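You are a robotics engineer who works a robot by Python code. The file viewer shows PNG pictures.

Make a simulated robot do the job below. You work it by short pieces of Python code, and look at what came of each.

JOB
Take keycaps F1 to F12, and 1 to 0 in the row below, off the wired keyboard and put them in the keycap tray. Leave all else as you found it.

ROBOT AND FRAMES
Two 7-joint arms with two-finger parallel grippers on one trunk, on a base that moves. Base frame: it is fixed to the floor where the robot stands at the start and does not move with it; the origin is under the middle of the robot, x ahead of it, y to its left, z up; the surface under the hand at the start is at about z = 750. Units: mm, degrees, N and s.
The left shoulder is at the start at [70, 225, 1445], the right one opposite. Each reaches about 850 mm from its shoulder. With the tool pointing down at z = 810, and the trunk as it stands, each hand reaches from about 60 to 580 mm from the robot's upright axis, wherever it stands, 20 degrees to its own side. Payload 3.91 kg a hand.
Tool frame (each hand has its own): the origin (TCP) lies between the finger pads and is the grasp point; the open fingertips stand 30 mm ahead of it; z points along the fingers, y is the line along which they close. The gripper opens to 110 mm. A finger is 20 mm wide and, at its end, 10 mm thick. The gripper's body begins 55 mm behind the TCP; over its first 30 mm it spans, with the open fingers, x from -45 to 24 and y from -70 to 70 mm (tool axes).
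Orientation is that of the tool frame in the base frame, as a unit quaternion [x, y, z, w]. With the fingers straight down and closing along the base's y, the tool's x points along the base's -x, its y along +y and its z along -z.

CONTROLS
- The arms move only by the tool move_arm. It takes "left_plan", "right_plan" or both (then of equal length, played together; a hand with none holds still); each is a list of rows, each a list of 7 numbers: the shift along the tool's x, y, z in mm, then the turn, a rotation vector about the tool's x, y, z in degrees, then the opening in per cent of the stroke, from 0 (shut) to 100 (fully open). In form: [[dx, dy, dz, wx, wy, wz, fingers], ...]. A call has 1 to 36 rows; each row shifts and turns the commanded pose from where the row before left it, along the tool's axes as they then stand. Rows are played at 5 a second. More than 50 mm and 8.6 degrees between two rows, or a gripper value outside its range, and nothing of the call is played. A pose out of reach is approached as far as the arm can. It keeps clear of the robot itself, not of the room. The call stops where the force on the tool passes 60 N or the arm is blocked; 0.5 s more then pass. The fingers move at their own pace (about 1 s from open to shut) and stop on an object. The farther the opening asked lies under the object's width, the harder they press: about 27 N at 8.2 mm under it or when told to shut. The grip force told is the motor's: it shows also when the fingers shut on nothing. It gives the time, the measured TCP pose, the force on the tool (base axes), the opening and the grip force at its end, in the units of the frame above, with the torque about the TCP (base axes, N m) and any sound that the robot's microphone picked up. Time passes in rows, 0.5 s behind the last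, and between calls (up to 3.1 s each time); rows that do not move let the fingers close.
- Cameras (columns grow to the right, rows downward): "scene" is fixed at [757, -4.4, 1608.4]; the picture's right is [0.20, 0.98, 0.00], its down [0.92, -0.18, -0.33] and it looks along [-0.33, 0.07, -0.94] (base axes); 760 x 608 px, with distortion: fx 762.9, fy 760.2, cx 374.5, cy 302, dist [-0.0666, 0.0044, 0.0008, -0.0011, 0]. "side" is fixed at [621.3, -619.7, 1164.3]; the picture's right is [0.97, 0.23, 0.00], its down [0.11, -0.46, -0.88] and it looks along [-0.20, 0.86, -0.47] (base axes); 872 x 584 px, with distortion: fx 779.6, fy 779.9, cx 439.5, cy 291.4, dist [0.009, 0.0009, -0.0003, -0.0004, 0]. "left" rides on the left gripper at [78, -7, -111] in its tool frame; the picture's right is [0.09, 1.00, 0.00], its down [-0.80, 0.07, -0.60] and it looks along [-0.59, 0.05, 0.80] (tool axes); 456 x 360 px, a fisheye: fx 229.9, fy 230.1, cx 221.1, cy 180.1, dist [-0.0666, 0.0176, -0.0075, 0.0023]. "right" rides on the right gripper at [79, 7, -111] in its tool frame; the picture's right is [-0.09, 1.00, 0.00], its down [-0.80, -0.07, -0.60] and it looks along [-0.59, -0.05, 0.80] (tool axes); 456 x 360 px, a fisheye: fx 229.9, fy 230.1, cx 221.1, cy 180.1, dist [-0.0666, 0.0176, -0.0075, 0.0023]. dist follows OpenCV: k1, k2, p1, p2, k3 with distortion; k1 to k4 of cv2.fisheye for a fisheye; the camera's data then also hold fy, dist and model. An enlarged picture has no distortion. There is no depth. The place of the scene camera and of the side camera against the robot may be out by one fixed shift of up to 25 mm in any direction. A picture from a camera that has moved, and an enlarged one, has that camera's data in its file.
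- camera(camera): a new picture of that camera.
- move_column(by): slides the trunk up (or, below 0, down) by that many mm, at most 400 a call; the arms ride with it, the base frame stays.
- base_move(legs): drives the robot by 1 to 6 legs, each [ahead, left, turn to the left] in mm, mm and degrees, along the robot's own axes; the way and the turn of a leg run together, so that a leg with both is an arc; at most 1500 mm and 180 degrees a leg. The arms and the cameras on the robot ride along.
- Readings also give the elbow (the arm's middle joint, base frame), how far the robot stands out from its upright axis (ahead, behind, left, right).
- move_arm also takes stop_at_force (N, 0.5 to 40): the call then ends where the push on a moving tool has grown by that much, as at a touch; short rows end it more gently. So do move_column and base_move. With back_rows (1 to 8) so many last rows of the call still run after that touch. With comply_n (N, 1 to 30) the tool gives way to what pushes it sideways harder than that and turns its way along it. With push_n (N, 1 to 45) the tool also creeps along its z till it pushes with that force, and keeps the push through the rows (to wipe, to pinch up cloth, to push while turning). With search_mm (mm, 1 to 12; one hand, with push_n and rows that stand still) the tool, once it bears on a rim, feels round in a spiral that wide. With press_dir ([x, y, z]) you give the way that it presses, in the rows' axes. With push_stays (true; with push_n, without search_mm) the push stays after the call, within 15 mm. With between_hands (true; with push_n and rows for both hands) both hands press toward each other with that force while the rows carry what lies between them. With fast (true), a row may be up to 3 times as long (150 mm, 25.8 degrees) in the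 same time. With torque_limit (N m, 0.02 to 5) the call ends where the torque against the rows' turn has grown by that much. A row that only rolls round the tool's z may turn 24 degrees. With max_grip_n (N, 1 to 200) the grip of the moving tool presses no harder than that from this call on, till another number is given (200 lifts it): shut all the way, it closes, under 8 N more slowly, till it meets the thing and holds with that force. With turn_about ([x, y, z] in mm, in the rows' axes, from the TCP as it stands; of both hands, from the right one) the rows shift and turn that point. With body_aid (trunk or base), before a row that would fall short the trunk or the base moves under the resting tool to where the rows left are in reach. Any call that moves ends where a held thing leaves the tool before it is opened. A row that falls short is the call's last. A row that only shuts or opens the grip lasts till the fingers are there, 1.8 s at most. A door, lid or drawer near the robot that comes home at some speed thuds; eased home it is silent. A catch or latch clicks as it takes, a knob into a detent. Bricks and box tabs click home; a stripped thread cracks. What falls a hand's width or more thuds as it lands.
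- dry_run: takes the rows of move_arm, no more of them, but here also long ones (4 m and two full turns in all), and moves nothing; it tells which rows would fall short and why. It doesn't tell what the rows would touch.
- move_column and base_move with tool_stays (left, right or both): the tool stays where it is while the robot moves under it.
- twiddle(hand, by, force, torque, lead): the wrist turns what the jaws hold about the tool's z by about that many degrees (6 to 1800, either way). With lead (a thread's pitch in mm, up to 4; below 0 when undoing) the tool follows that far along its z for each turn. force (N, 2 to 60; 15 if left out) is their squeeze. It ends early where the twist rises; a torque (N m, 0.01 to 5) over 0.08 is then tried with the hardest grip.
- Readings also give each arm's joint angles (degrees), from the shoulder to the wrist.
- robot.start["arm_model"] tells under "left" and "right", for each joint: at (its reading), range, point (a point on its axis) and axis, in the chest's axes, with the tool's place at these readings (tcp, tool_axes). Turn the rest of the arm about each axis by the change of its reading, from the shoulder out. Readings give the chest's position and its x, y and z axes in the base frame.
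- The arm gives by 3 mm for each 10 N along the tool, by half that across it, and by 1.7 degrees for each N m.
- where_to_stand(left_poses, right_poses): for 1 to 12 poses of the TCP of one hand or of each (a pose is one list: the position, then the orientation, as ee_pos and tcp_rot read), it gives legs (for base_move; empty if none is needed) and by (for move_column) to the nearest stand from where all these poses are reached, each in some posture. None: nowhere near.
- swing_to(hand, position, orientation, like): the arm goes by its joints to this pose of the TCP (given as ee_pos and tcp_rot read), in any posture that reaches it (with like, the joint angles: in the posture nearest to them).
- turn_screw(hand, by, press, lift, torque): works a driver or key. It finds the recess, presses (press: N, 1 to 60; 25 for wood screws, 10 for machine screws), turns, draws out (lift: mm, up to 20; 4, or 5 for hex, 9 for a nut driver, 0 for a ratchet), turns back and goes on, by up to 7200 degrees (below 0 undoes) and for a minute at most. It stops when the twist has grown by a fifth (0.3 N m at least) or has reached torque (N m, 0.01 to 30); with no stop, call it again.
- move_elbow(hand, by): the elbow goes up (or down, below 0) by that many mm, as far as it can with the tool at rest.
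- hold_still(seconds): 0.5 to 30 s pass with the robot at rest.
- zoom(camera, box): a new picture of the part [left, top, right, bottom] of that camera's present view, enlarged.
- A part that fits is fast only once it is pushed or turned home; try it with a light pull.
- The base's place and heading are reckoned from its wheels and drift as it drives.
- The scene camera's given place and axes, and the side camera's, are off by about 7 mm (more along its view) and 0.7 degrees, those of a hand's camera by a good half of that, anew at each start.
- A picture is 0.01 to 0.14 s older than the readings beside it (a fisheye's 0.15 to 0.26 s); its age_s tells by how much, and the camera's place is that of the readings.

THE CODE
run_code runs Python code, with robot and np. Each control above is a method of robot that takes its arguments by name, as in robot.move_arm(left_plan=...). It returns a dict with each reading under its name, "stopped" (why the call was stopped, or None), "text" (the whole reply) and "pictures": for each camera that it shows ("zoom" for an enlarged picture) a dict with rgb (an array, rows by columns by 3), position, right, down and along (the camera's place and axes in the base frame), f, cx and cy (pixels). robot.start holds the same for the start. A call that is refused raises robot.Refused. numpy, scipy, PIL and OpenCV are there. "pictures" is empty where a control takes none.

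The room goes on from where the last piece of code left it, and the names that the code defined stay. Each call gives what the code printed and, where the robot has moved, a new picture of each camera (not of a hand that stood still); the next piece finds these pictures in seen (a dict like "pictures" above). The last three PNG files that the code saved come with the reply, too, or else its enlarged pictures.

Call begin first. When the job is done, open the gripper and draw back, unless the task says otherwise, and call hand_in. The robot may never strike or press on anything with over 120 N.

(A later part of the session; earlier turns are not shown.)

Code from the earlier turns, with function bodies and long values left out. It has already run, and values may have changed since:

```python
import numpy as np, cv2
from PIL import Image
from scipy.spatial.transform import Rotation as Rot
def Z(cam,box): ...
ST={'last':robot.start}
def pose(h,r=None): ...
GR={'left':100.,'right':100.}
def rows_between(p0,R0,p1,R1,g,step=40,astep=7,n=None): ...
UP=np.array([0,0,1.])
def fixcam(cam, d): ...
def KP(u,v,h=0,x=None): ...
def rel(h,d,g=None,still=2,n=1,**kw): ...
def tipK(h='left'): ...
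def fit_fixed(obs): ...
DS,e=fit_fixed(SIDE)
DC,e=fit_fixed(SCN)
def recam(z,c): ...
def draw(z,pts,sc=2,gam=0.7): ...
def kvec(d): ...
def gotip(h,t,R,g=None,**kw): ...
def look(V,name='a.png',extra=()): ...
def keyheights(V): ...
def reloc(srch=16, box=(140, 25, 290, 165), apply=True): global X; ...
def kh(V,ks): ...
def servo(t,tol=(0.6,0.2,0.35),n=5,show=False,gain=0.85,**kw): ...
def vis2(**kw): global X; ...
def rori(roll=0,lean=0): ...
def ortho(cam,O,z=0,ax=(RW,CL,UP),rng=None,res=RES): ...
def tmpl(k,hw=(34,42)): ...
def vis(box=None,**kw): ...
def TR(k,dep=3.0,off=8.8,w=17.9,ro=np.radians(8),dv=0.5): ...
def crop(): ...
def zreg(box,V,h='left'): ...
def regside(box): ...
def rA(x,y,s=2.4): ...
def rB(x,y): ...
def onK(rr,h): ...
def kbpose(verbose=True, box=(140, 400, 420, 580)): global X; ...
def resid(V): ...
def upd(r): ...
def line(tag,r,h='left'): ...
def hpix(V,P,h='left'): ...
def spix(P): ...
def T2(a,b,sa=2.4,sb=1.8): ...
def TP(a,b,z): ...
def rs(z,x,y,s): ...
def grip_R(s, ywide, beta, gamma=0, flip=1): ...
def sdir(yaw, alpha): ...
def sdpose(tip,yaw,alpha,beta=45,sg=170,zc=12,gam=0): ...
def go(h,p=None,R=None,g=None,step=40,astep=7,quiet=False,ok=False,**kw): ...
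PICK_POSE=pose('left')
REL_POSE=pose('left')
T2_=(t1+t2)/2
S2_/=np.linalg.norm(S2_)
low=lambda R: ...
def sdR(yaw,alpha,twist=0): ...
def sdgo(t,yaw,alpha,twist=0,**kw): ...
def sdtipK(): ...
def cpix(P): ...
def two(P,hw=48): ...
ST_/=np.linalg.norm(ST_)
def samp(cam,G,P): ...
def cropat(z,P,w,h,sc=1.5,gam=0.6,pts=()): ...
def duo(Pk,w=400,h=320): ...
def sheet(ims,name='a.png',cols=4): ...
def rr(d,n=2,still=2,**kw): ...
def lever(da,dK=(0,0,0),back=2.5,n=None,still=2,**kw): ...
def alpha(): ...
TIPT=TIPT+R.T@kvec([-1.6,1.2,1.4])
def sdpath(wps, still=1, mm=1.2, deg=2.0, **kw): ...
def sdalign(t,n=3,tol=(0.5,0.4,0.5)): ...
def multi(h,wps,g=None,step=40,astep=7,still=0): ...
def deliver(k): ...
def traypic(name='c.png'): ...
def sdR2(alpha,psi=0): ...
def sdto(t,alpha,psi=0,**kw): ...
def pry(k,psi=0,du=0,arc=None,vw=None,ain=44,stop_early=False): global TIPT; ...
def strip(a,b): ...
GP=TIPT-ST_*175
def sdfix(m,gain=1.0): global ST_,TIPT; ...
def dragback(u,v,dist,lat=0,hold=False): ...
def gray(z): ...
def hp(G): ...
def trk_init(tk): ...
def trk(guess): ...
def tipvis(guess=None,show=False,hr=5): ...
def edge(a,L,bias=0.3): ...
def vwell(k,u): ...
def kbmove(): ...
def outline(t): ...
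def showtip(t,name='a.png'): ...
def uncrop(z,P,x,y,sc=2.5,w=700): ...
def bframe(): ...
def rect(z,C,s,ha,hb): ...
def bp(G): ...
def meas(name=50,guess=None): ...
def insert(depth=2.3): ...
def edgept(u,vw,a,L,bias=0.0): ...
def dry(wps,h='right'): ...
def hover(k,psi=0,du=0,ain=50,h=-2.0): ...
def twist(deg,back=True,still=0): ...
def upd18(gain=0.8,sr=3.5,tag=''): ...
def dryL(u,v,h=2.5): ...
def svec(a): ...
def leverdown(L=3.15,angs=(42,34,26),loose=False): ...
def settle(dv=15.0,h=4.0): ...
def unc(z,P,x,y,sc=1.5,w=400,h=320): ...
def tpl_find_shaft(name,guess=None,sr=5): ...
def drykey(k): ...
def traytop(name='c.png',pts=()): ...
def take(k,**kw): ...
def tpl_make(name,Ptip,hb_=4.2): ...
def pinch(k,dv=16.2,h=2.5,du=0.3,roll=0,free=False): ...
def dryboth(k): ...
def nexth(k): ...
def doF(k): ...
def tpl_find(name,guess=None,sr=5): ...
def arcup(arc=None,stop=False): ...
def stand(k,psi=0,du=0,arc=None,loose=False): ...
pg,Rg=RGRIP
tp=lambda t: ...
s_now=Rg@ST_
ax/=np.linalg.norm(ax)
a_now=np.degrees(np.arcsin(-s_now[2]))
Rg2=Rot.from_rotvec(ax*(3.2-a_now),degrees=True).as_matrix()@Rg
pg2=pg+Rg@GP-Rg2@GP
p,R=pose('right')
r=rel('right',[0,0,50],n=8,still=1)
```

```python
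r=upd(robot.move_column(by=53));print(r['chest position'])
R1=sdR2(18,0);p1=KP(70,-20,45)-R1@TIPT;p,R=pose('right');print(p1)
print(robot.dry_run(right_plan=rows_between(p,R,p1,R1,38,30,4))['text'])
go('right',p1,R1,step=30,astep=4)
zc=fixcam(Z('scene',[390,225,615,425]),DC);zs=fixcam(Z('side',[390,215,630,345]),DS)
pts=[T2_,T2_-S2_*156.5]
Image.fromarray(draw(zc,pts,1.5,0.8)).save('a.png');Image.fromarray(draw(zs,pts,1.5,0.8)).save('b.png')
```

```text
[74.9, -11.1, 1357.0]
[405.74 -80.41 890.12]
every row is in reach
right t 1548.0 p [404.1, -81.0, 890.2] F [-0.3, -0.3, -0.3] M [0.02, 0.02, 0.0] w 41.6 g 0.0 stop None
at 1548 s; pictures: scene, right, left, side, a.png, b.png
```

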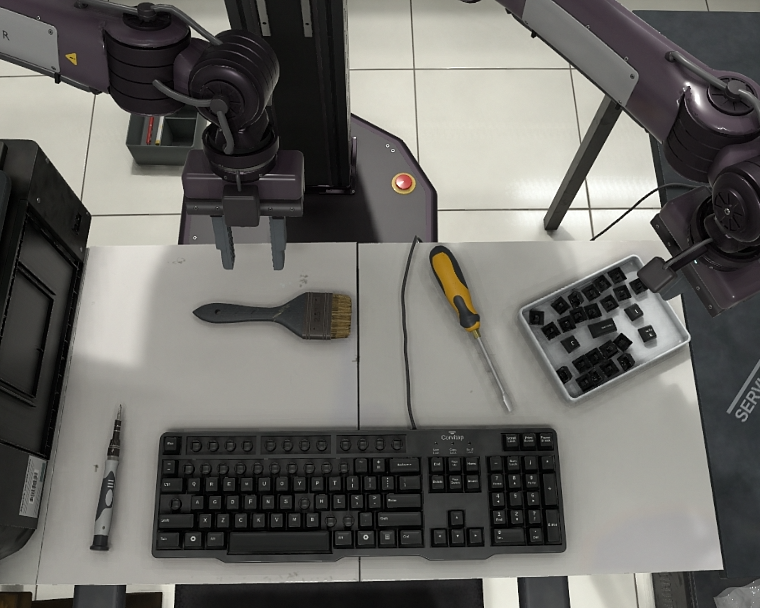

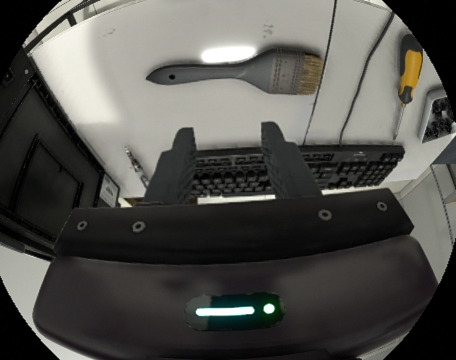

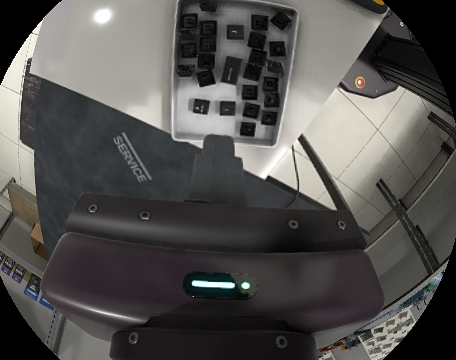

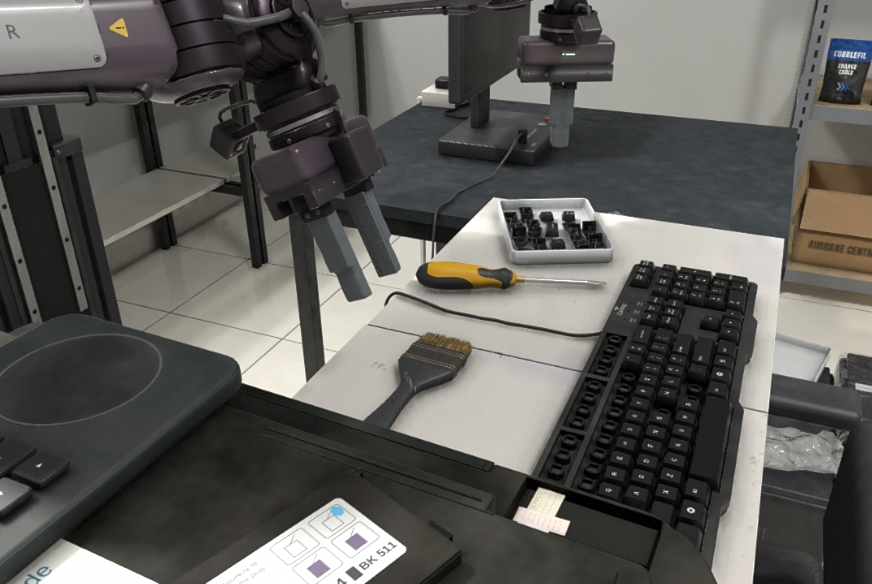

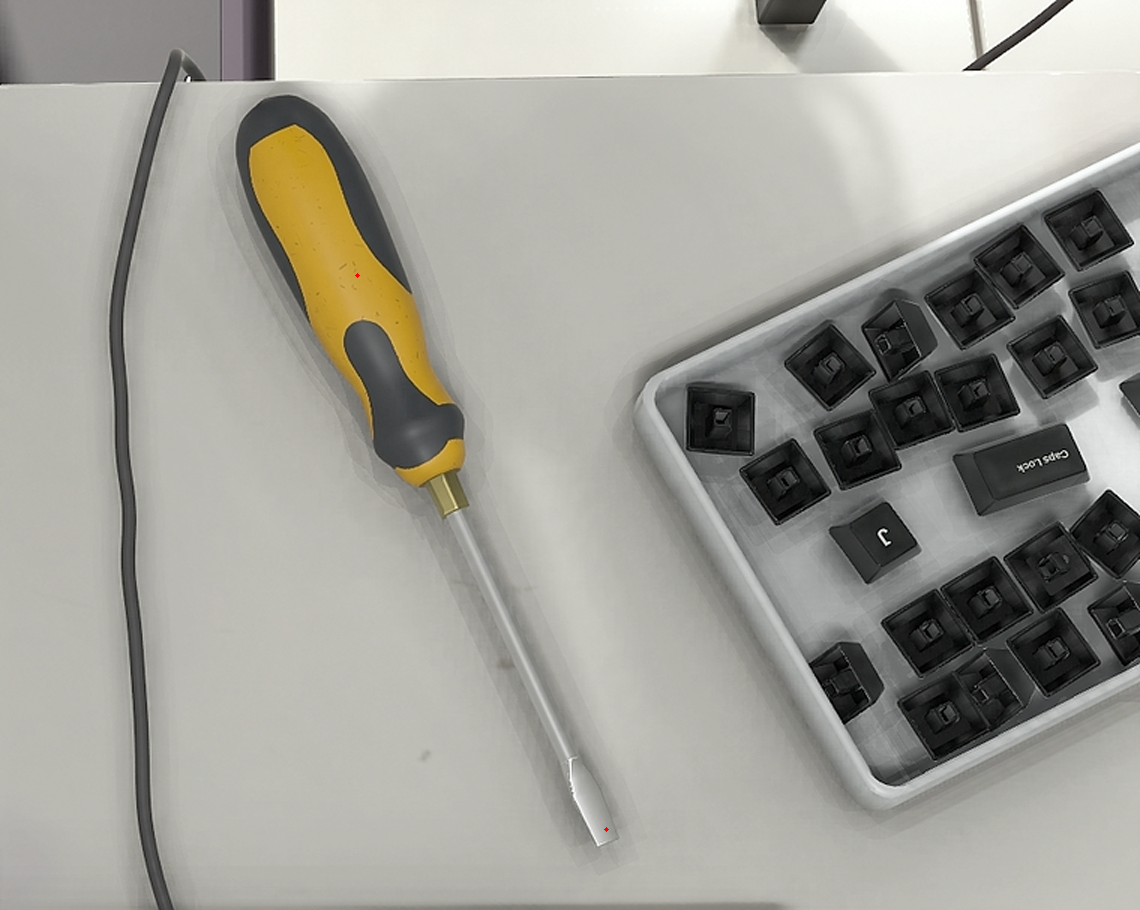

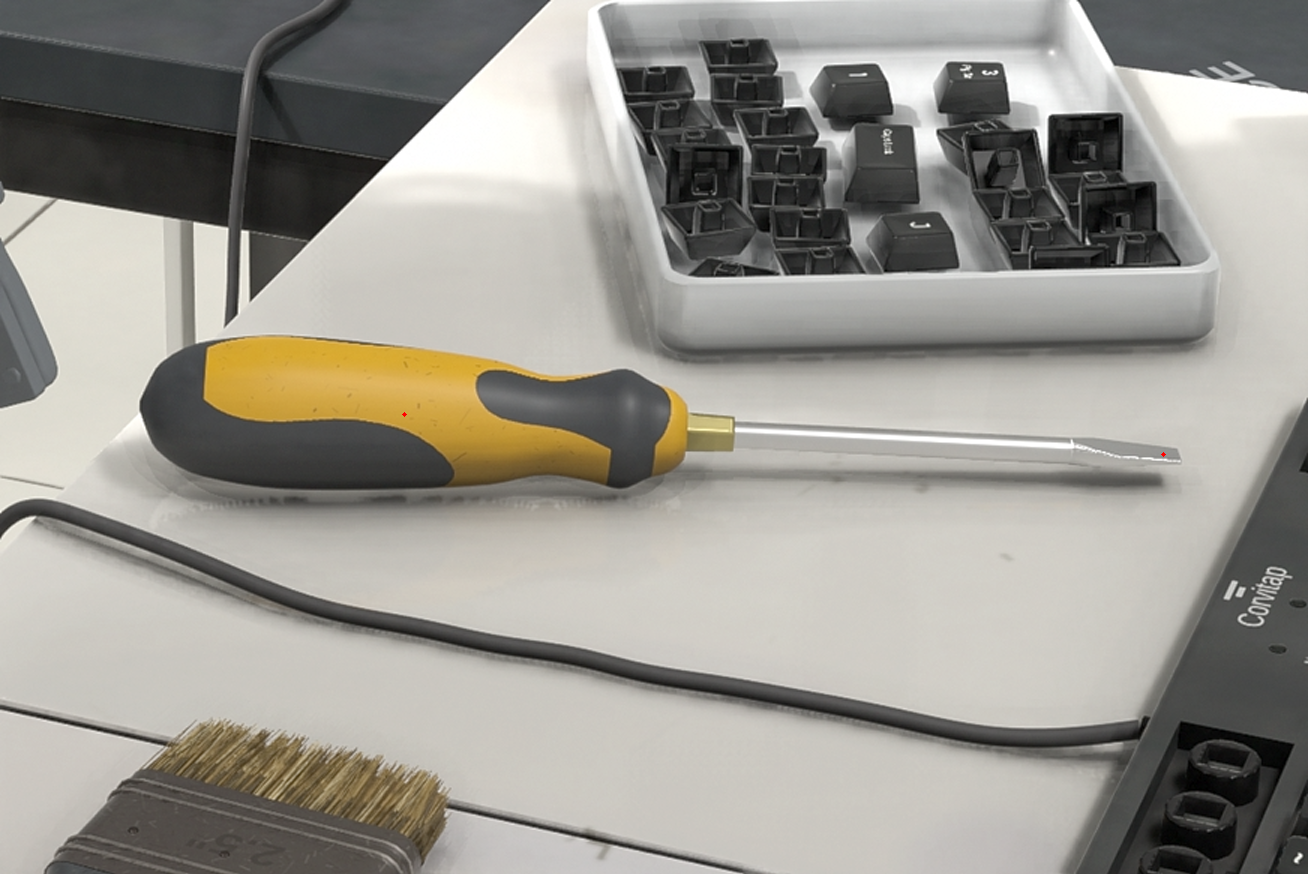

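```python
pa=REL_POSE[0]+[2.8,0,0];Ra=REL_POSE[1];pb=PICK_POSE[0].copy();Rb=PICK_POSE[1]
U,_,Vt=np.linalg.svd(Ra);Ra=U@Vt;U,_,Vt=np.linalg.svd(Rb);Rb=U@Vt
def dryl(wps,g=42):
    p,R=pose('left');rows=[]
    for p1,R1 in wps: rows+=rows_between(p,R,np.array(p1,float),R1,g,50,12);p,R=np.array(p1,float),R1
    return len(rows),robot.dry_run(left_plan=rows)['text']
W=[(pa+[20,10,70],Ra),(pa+[0,0,50],Ra),(pa,Ra),(pa+[0,0,55],Ra),(pb+[0,0,55],Rb),(pb,Rb),(pb+[0,0,70],Rb)]
print(dryl(W))
```

```text
(26, 'every row is in reach')
at 1548 s; pictures: scene, side
```

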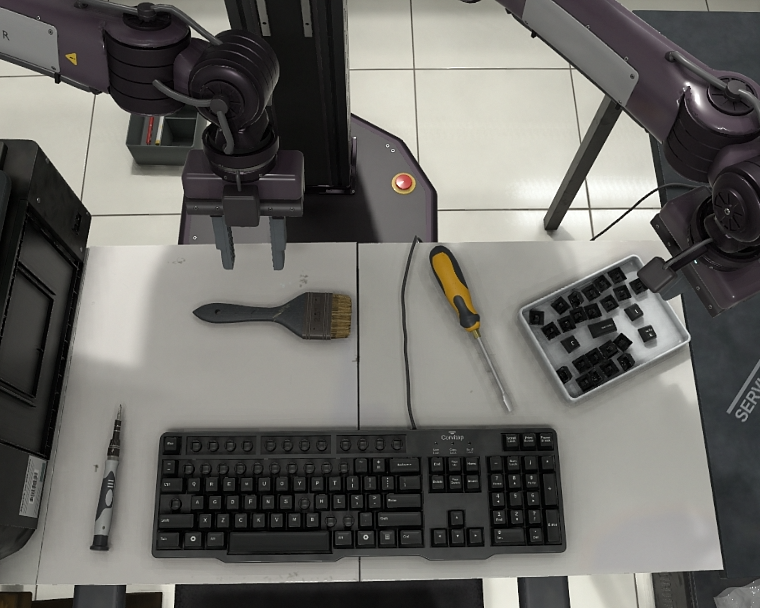

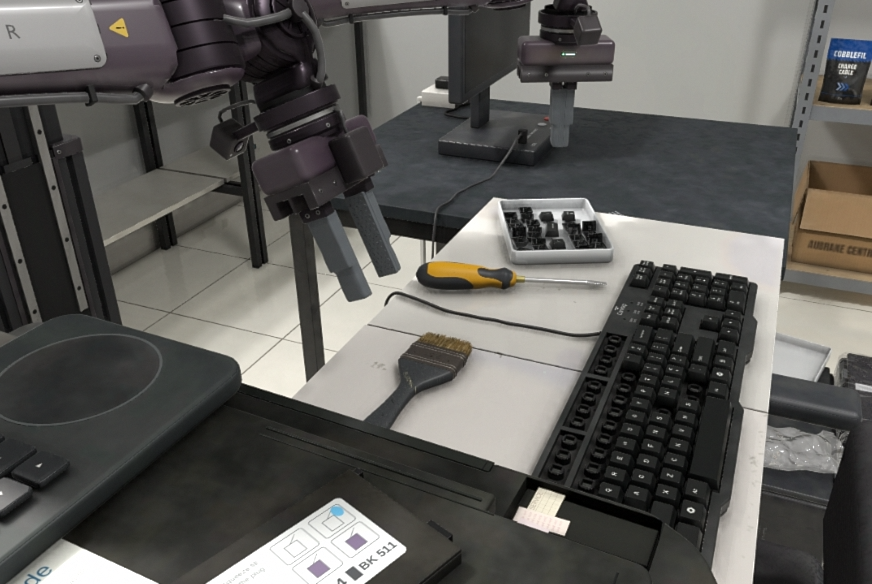

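```python
r=upd(robot.move_arm(left_plan=[[0,0,0,0,0,0,44]]*2,max_grip_n=200))
multi('left',[(pa+[20,10,70],Ra),(pa+[0,0,38],Ra,12)],g=44,step=30,astep=6,still=2);r=ST['last'];print(r['left_ee_pos'],r['left_gripper_width'],r['left_joint angles'])
```

```text
[450.1, 142.4, 822.0] 47.9 [-17.0, 3.8, 6.8, 101.9, -47.7, -82.8, 65.0]
at 1554 s; pictures: scene, left, side
```

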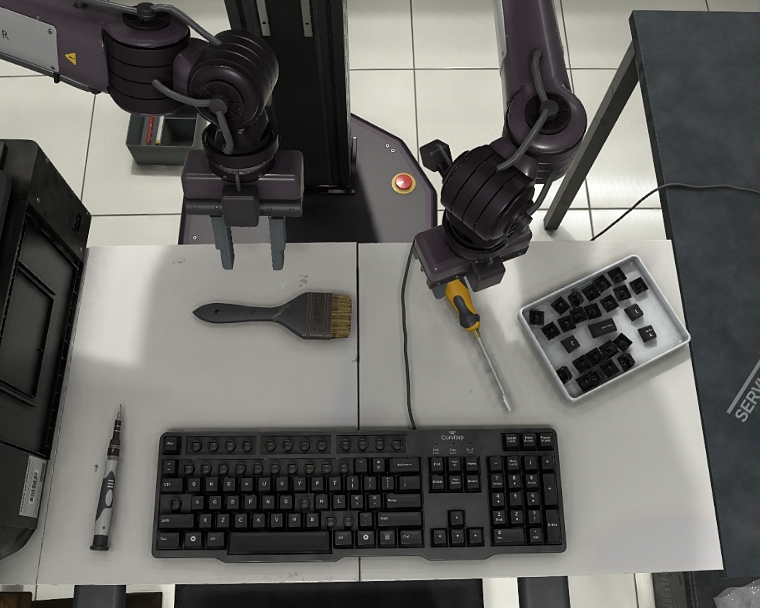

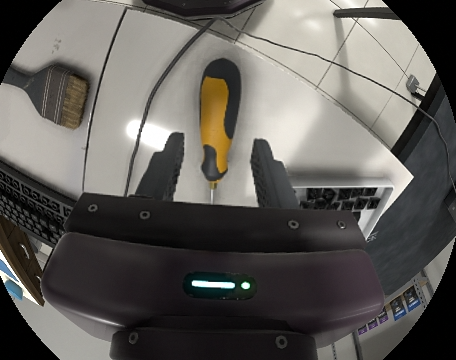

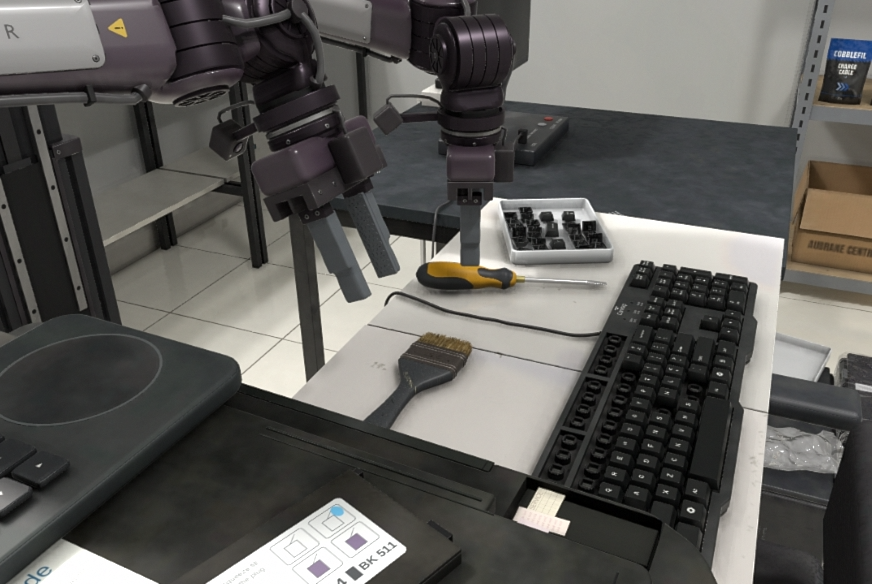

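```python
r=go('left',pa+[0,0,1],Ra,step=4,quiet=True,stop_at_force=3);print(r['stopped'],r['left_ee_pos'])
assert not r['stopped']
GR['left']=0;r=upd(robot.move_arm(left_plan=[[0,0,0,0,0,0,v] for v in (38,33,28,0,0,0)]));print(r['left_gripper_width'],r['left_grasp_force'],r['left_ft_force'])
assert 26<r['left_gripper_width']<38
r=rel('left',[0,0,50],n=8,still=2);print(r['left_gripper_width'],r['left_grasp_force'],r['left_mean force'])
Image.fromarray(draw(Z('side',[390,175,630,325]),[],1.4,0.8)).save('b.png')
```

```text
None [451.5, 144.0, 784.6]
32.2 25.6 [-1.2, 0.1, 0.5]
32.2 25.1 [0.01, 0.43, -0.29]
at 1561 s; pictures: scene, left, side, b.png
```

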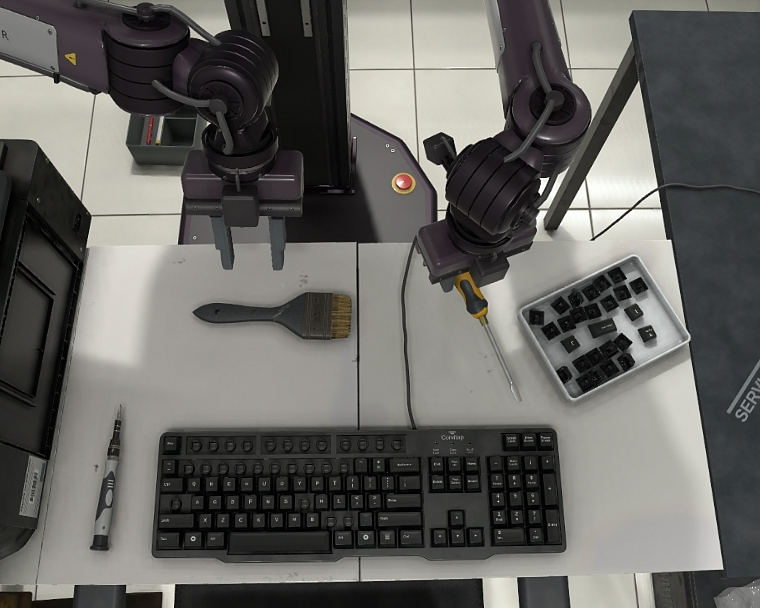

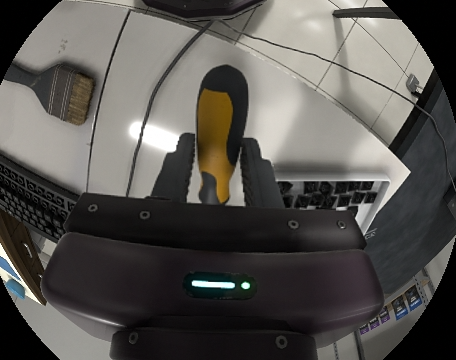

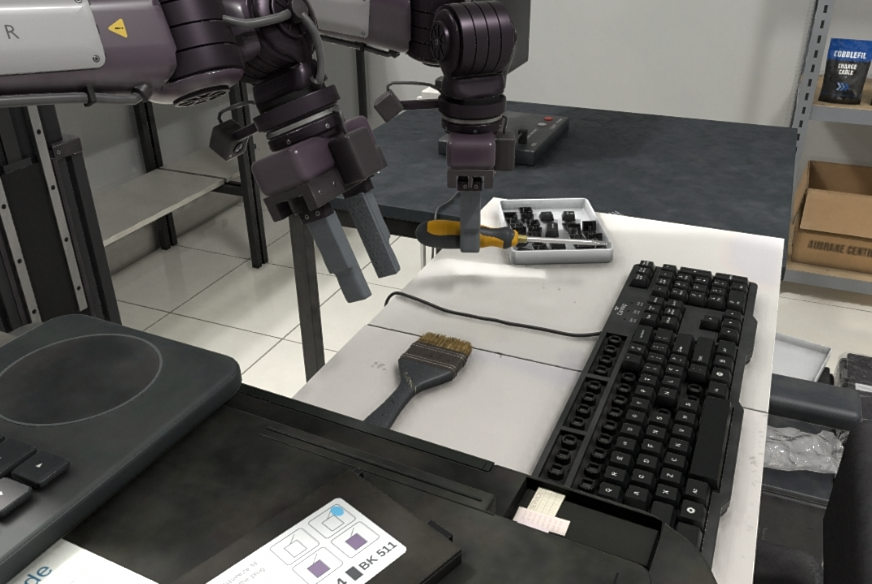

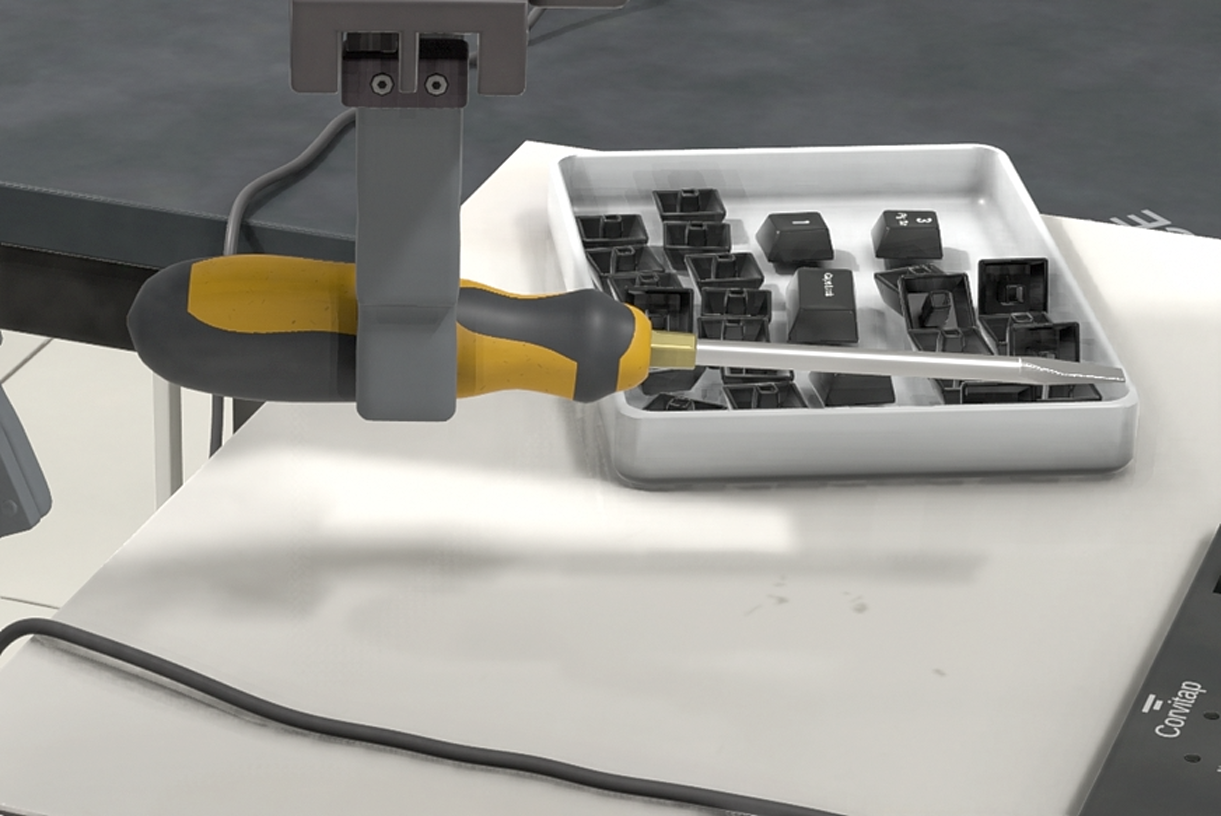

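```python
multi('left',[(pb+[0,0,52],Rb)],step=15,astep=6,still=1);multi('left',[(pb+[0,0,14],Rb)],step=8,still=2);r=ST['last'];print(r['left_ee_pos'],r['left_gripper_width'],r['left_joint angles'])
box=(400,240,660,380)
a=robot.camera(camera='side')['pictures']['side']['rgb'];b=robot.start['pictures']['side']['rgb']
cr=lambda im,bx,s=4:cv2.resize(im[bx[1]:bx[3],bx[0]:bx[2]],None,fx=s,fy=s,interpolation=cv2.INTER_CUBIC)
Image.fromarray(np.vstack([cr(a,box),cr(b,box)])).save('a.png')
```

```text
[573.8, 163.1, 797.2] 32.2 [9.4, 16.5, -2.0, 71.3, -59.2, -71.2, -39.6]
at 1567 s; pictures: scene, left, side, a.png
```

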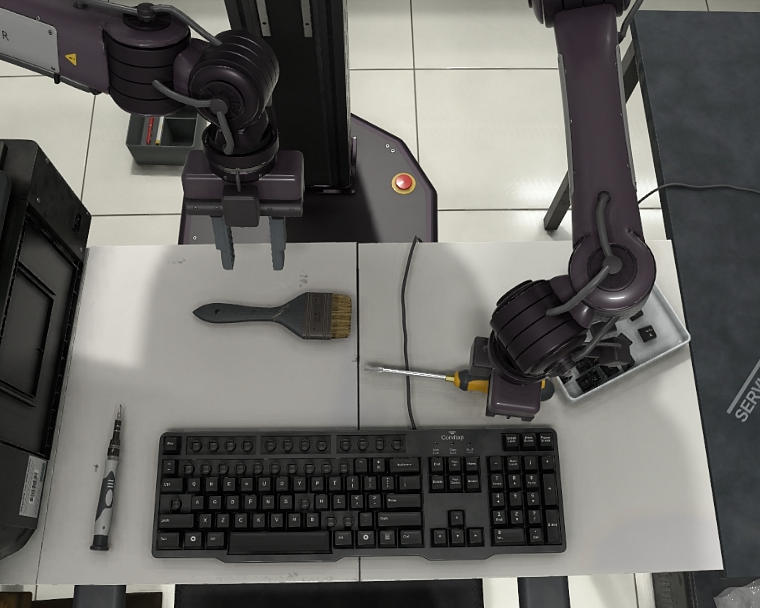

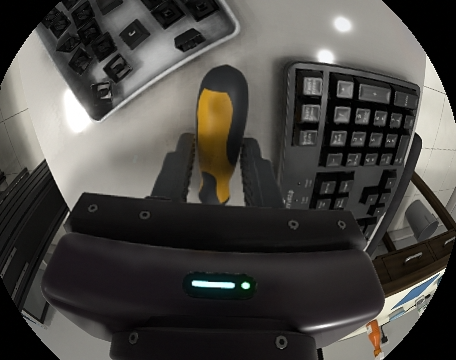

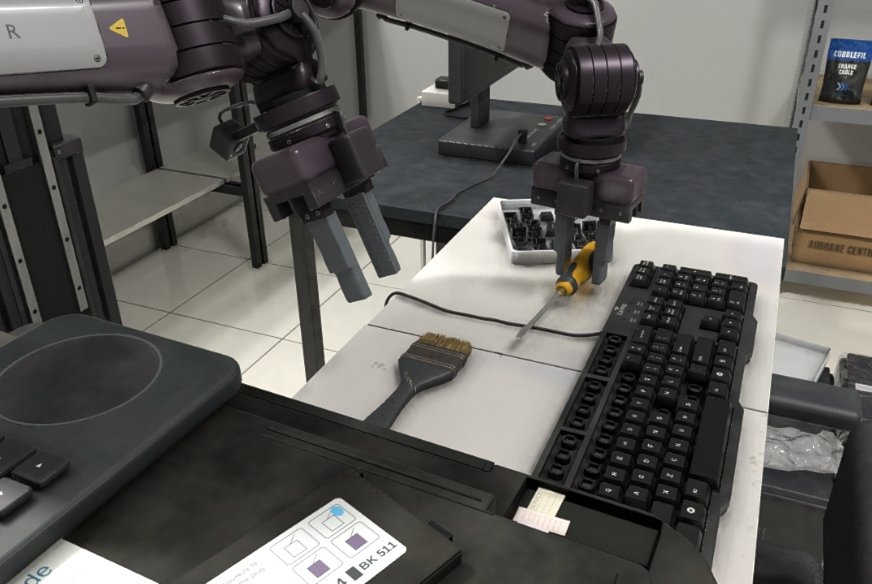

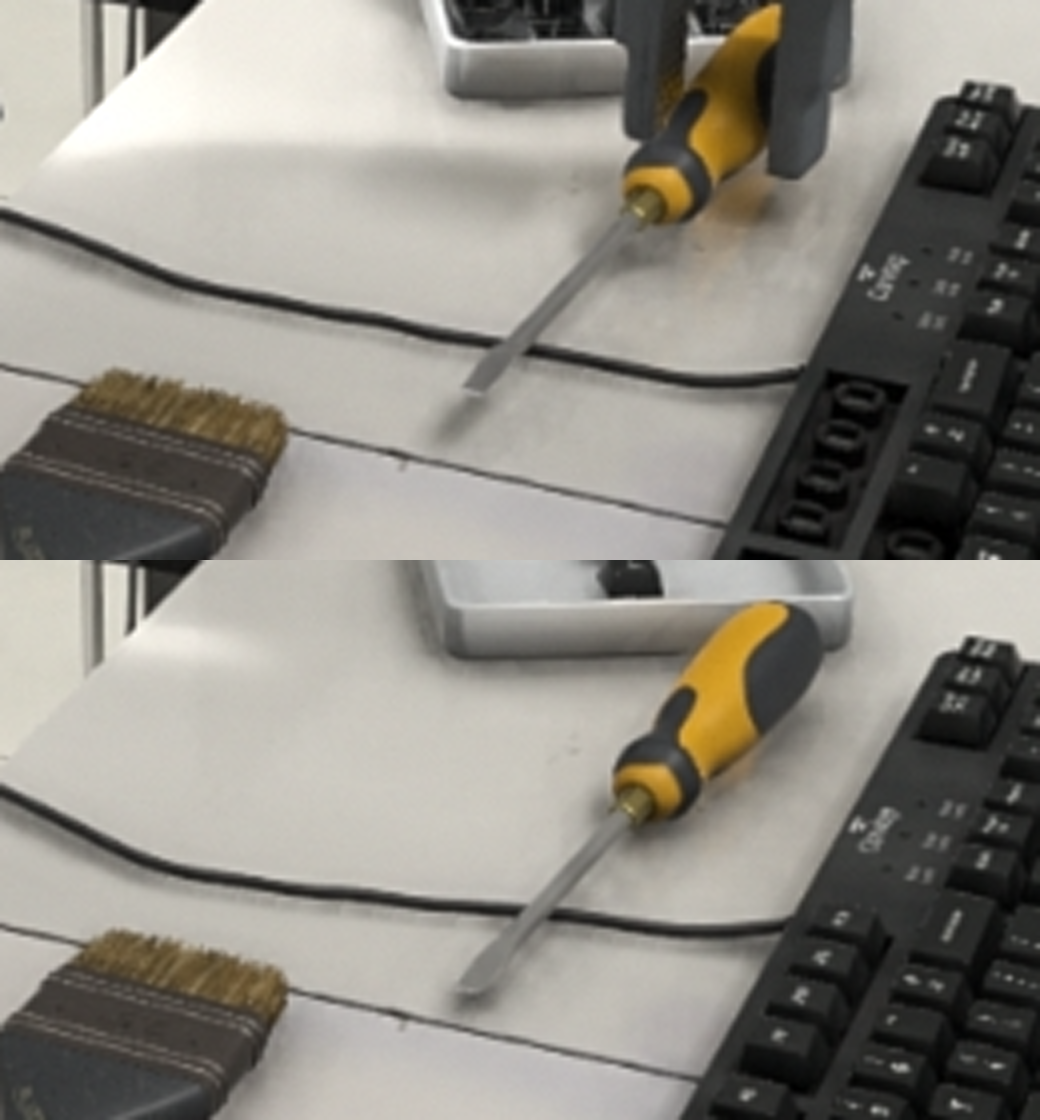

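```python
import inspect
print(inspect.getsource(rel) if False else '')
r=robot.hold_still(seconds=0.5)
print(r['text'])
print(pb, GR)
r=robot.camera(camera='scene')
r=robot.camera(camera='side')
r=robot.camera(camera='left')
```

```text
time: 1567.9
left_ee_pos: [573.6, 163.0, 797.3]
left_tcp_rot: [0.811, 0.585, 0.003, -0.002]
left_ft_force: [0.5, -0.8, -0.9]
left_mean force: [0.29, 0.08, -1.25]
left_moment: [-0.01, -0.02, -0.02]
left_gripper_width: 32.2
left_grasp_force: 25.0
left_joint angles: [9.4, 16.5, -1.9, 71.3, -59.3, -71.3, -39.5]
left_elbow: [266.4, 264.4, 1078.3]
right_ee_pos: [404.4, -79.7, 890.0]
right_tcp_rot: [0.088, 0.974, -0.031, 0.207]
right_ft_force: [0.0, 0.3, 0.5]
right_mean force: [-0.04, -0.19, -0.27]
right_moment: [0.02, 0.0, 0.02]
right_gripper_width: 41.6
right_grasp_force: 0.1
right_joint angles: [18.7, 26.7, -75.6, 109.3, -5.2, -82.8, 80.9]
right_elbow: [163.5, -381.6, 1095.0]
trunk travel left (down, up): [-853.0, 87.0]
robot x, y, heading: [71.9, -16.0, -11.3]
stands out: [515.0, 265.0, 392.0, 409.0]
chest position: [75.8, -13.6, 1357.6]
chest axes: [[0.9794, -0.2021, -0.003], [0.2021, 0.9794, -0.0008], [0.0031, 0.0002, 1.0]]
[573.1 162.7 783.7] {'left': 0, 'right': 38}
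at 1568 s; pictures: scene, side
```

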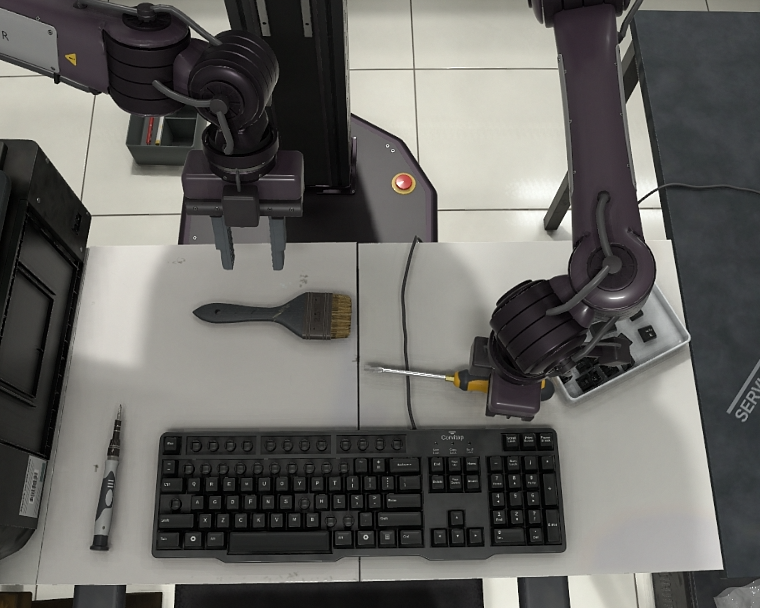

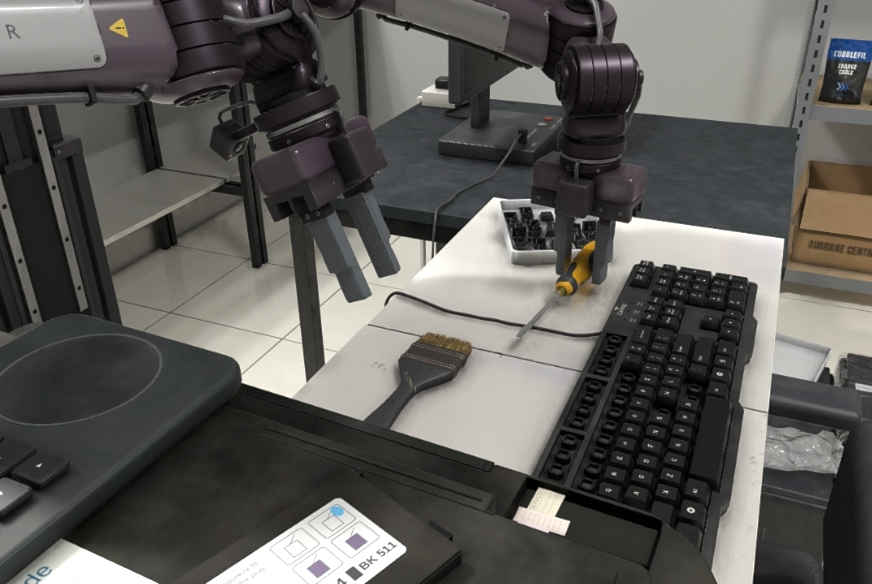

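```python
r=rel('left',[-1,0,-16],n=16,still=0,stop_at_force=2)
try:
    print(r['text'])
except Exception as e:
    print(r)
r=robot.hold_still(seconds=0.6)
print(r['left_ee_pos'], r['text'].split('\n')[4])
```

```text
time: 1571.5
left_ee_pos: [571.7, 163.5, 785.4]
left_tcp_rot: [0.811, 0.585, 0.003, -0.002]
left_ft_force: [-0.1, 0.2, 0.4]
left_moment: [-0.04, 0.02, 0.02]
left_gripper_width: 32.2
left_grasp_force: 25.4
left_joint angles: [9.4, 17.5, -4.4, 69.8, -56.2, -68.9, -40.7]
left_elbow: [268.4, 264.8, 1077.3]
right_ee_pos: [404.4, -79.8, 889.9]
right_tcp_rot: [0.088, 0.974, -0.031, 0.207]
right_ft_force: [0.3, 0.8, -0.5]
right_moment: [0.0, 0.02, -0.02]
right_gripper_width: 41.6
right_grasp_force: 0.1
right_joint angles: [18.7, 26.6, -75.6, 109.3, -5.2, -82.8, 80.9]
right_elbow: [163.5, -381.6, 1095.0]
left joints allow a turn about the tool's z of: [220.0, -230.0]
trunk travel left (down, up): [-853.0, 87.0]
robot x, y, heading: [71.9, -16.0, -11.3]
stands out: [513.0, 265.0, 391.0, 409.0]
chest position: [75.7, -13.6, 1357.5]
chest axes: [[0.9794, -0.2021, -0.0029], [0.2021, 0.9794, -0.0007], [0.003, 0.0001, 1.0]]
stopped in row 15 (left hand): the force on the tool changed by as much as was asked; the commanded pose now lies on the row's line, as far along as the tool got
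[571.6, 163.5, 785.4] left_mean force: [0.04, 0.33, -0.45]
at 1572 s; pictures: scene, left, side
```

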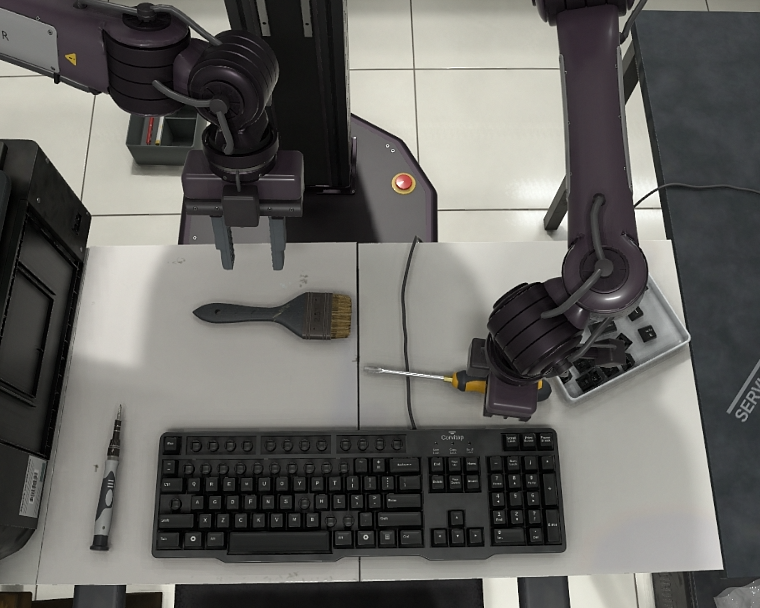

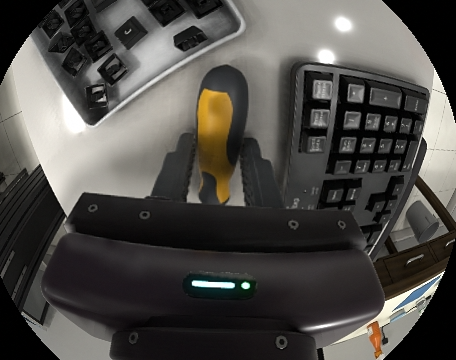

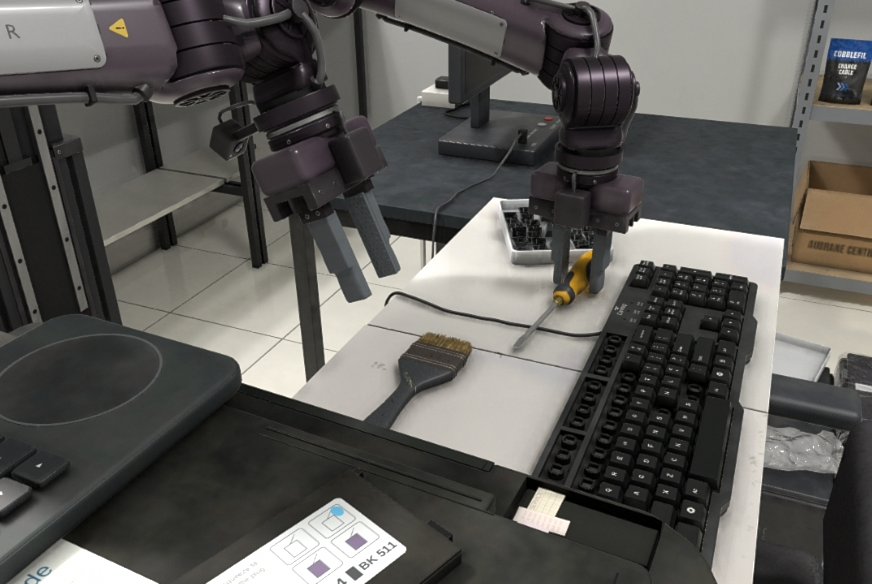

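```python
r=rel('left',[0,0,-1.2],n=3,still=2)
print(r['left_ee_pos'], r['left_ft_force'])
r=robot.move_arm(left_plan=[[0,0,0,0,0,0,v] for v in (26,28,30,32,34,36,38,38,38)])
GR['left']=38
print(r['text'])
r=robot.hold_still(seconds=1.0)
```

```text
[572.1, 164.0, 785.0] [0.4, -0.3, 2.3]
time: 1576.1
left_ee_pos: [572.7, 163.7, 784.8]
left_tcp_rot: [0.811, 0.585, 0.0, -0.003]
left_ft_force: [0.6, -0.5, 0.2]
left_mean force: [0.03, -0.14, 0.64]
left_moment: [-0.02, 0.0, 0.0]
left_gripper_width: 44.5
left_grasp_force: 0.0
left_joint angles: [9.8, 17.3, -4.2, 68.9, -56.4, -68.9, -40.8]
left_elbow: [268.7, 268.3, 1077.4]
right_ee_pos: [404.4, -79.8, 890.0]
right_tcp_rot: [0.089, 0.974, -0.031, 0.208]
right_ft_force: [0.2, -0.4, 0.6]
right_mean force: [0.08, 0.04, -0.06]
right_moment: [0.04, 0.02, 0.02]
right_gripper_width: 41.6
right_grasp_force: 0.0
right_joint angles: [18.7, 26.7, -75.6, 109.3, -5.2, -82.8, 80.9]
right_elbow: [163.5, -381.6, 1095.0]
left joints allow a turn about the tool's z of: [220.0, -230.0]
trunk travel left (down, up): [-853.0, 87.0]
robot x, y, heading: [71.9, -16.0, -11.3]
stands out: [513.0, 265.0, 392.0, 409.0]
chest position: [75.6, -13.7, 1357.6]
chest axes: [[0.9794, -0.2021, -0.0029], [0.2021, 0.9794, -0.0007], [0.003, 0.0001, 1.0]]
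at 1577 s; pictures: scene, left, side
```

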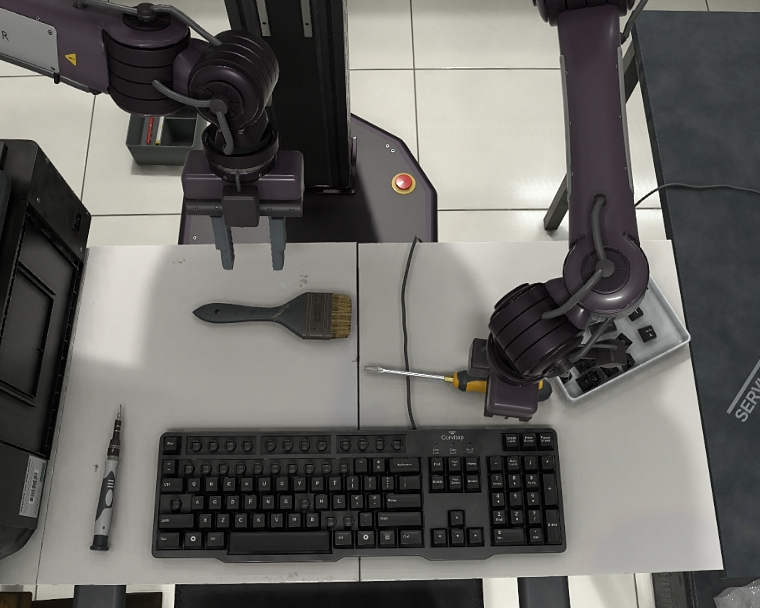

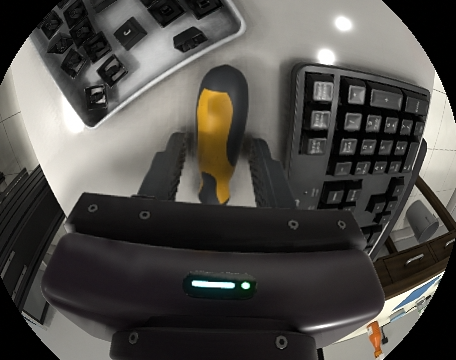

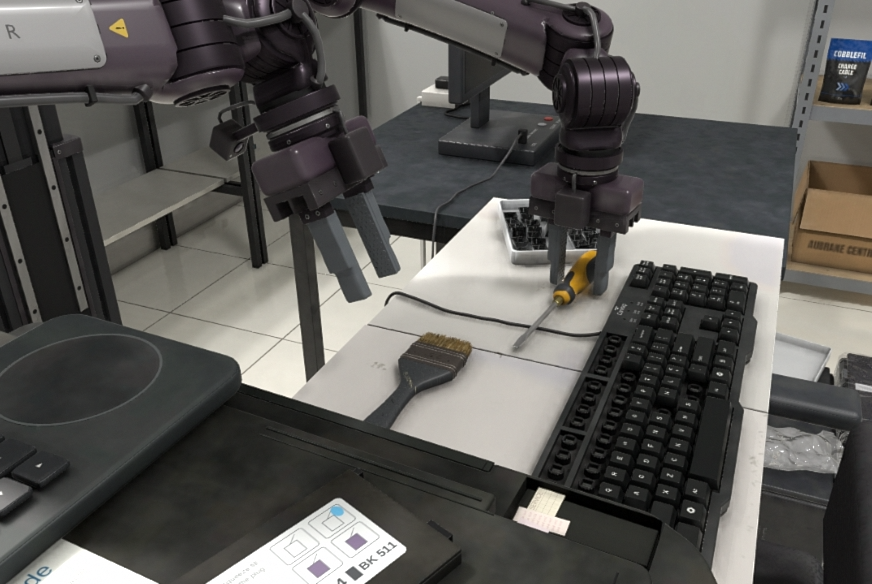

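```python
GR['left']=40
r=rel('left',[0,0,80],n=12)
print(r['left_ee_pos'], r['left_ft_force'], r['stopped'], r['left_gripper_width'])
r=robot.hold_still(seconds=1.0)
```

```text
[573.5, 164.2, 866.0] [-0.1, 0.2, -1.0] None 44.5
at 1581 s; pictures: scene, left, side
```

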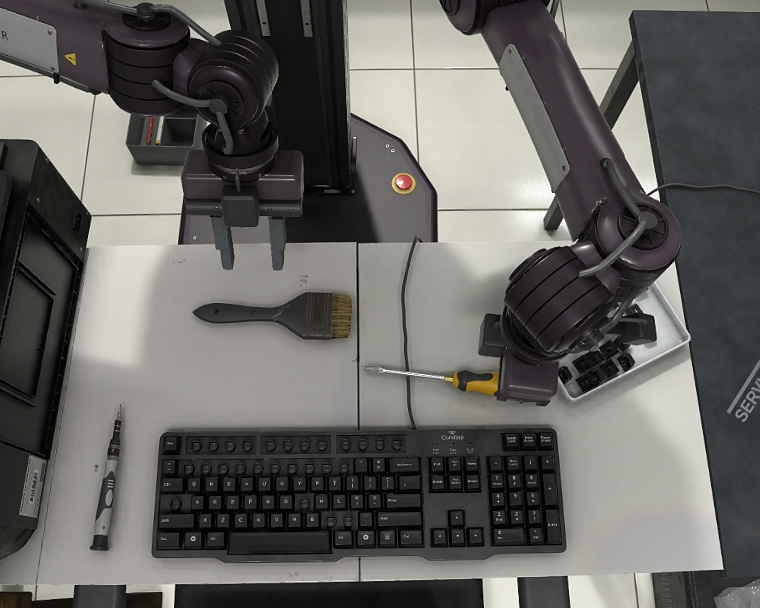

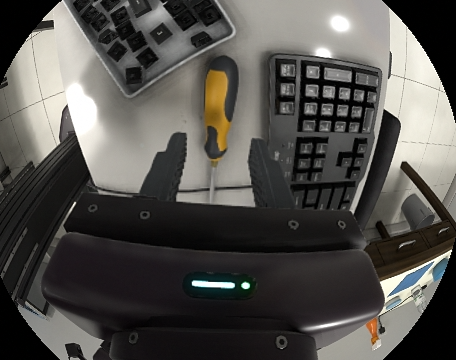

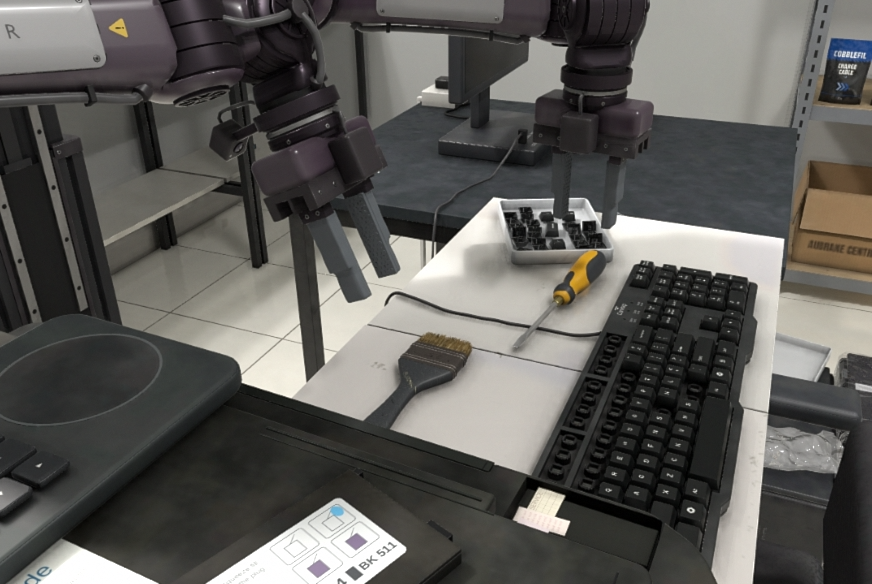

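```python
print({k:v for k,v in robot.start.items() if k in ('left_ee_pos','left_tcp_rot','right_ee_pos','right_tcp_rot','chest position')})
r=rel('left',[-30,-10,50],n=8)
print(r['left_ee_pos'], r['stopped'], r['left_ft_force'])
r=rel('left',[-150,-30,0],n=14)
print(r['left_ee_pos'], r['stopped'], r['left_ft_force'])
print(r['text'])
```

```text
{'left_ee_pos': [427.8, 117.2, 958.0], 'left_tcp_rot': [-0.001, 1.0, 0.0, -0.001], 'right_ee_pos': [392.5, -204.5, 954.2], 'right_tcp_rot': [0.0, 1.0, 0.0, -0.001], 'chest position': [4.1, -0.8, 1444.1]}
[542.6, 153.9, 915.8] None [0.1, -0.2, 0.1]
[391.6, 123.6, 914.2] None [0.0, -0.2, 0.4]
time: 1588.3
left_ee_pos: [391.6, 123.6, 914.2]
left_tcp_rot: [0.811, 0.585, 0.001, -0.001]
left_ft_force: [0.0, -0.2, 0.4]
left_mean force: [-0.04, -0.07, 0.12]
left_moment: [-0.02, -0.01, 0.01]
left_gripper_width: 44.5
left_grasp_force: 0.1
left_joint angles: [-32.3, -2.0, 0.5, 127.1, -19.0, -94.9, -79.2]
left_elbow: [43.1, 213.5, 1091.0]
right_ee_pos: [404.3, -80.2, 890.0]
right_tcp_rot: [0.089, 0.974, -0.031, 0.208]
right_ft_force: [0.1, 0.7, 0.2]
right_mean force: [0.13, 0.29, -0.02]
right_moment: [-0.02, -0.03, 0.0]
right_gripper_width: 41.6
right_grasp_force: 0.1
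right_joint angles: [18.6, 26.5, -75.4, 109.1, -5.3, -82.7, 80.8]
right_elbow: [162.1, -379.6, 1099.0]
left joints allow a turn about the tool's z of: [60.0, -70.0]
trunk travel left (down, up): [-853.0, 87.0]
robot x, y, heading: [71.9, -16.0, -11.3]
stands out: [361.0, 265.0, 302.0, 409.0]
chest position: [74.4, -13.8, 1357.2]
chest axes: [[0.9794, -0.2021, -0.0018], [0.2021, 0.9794, -0.0002], [0.0018, -0.0002, 1.0]]
at 1588 s; pictures: scene, left, side
```

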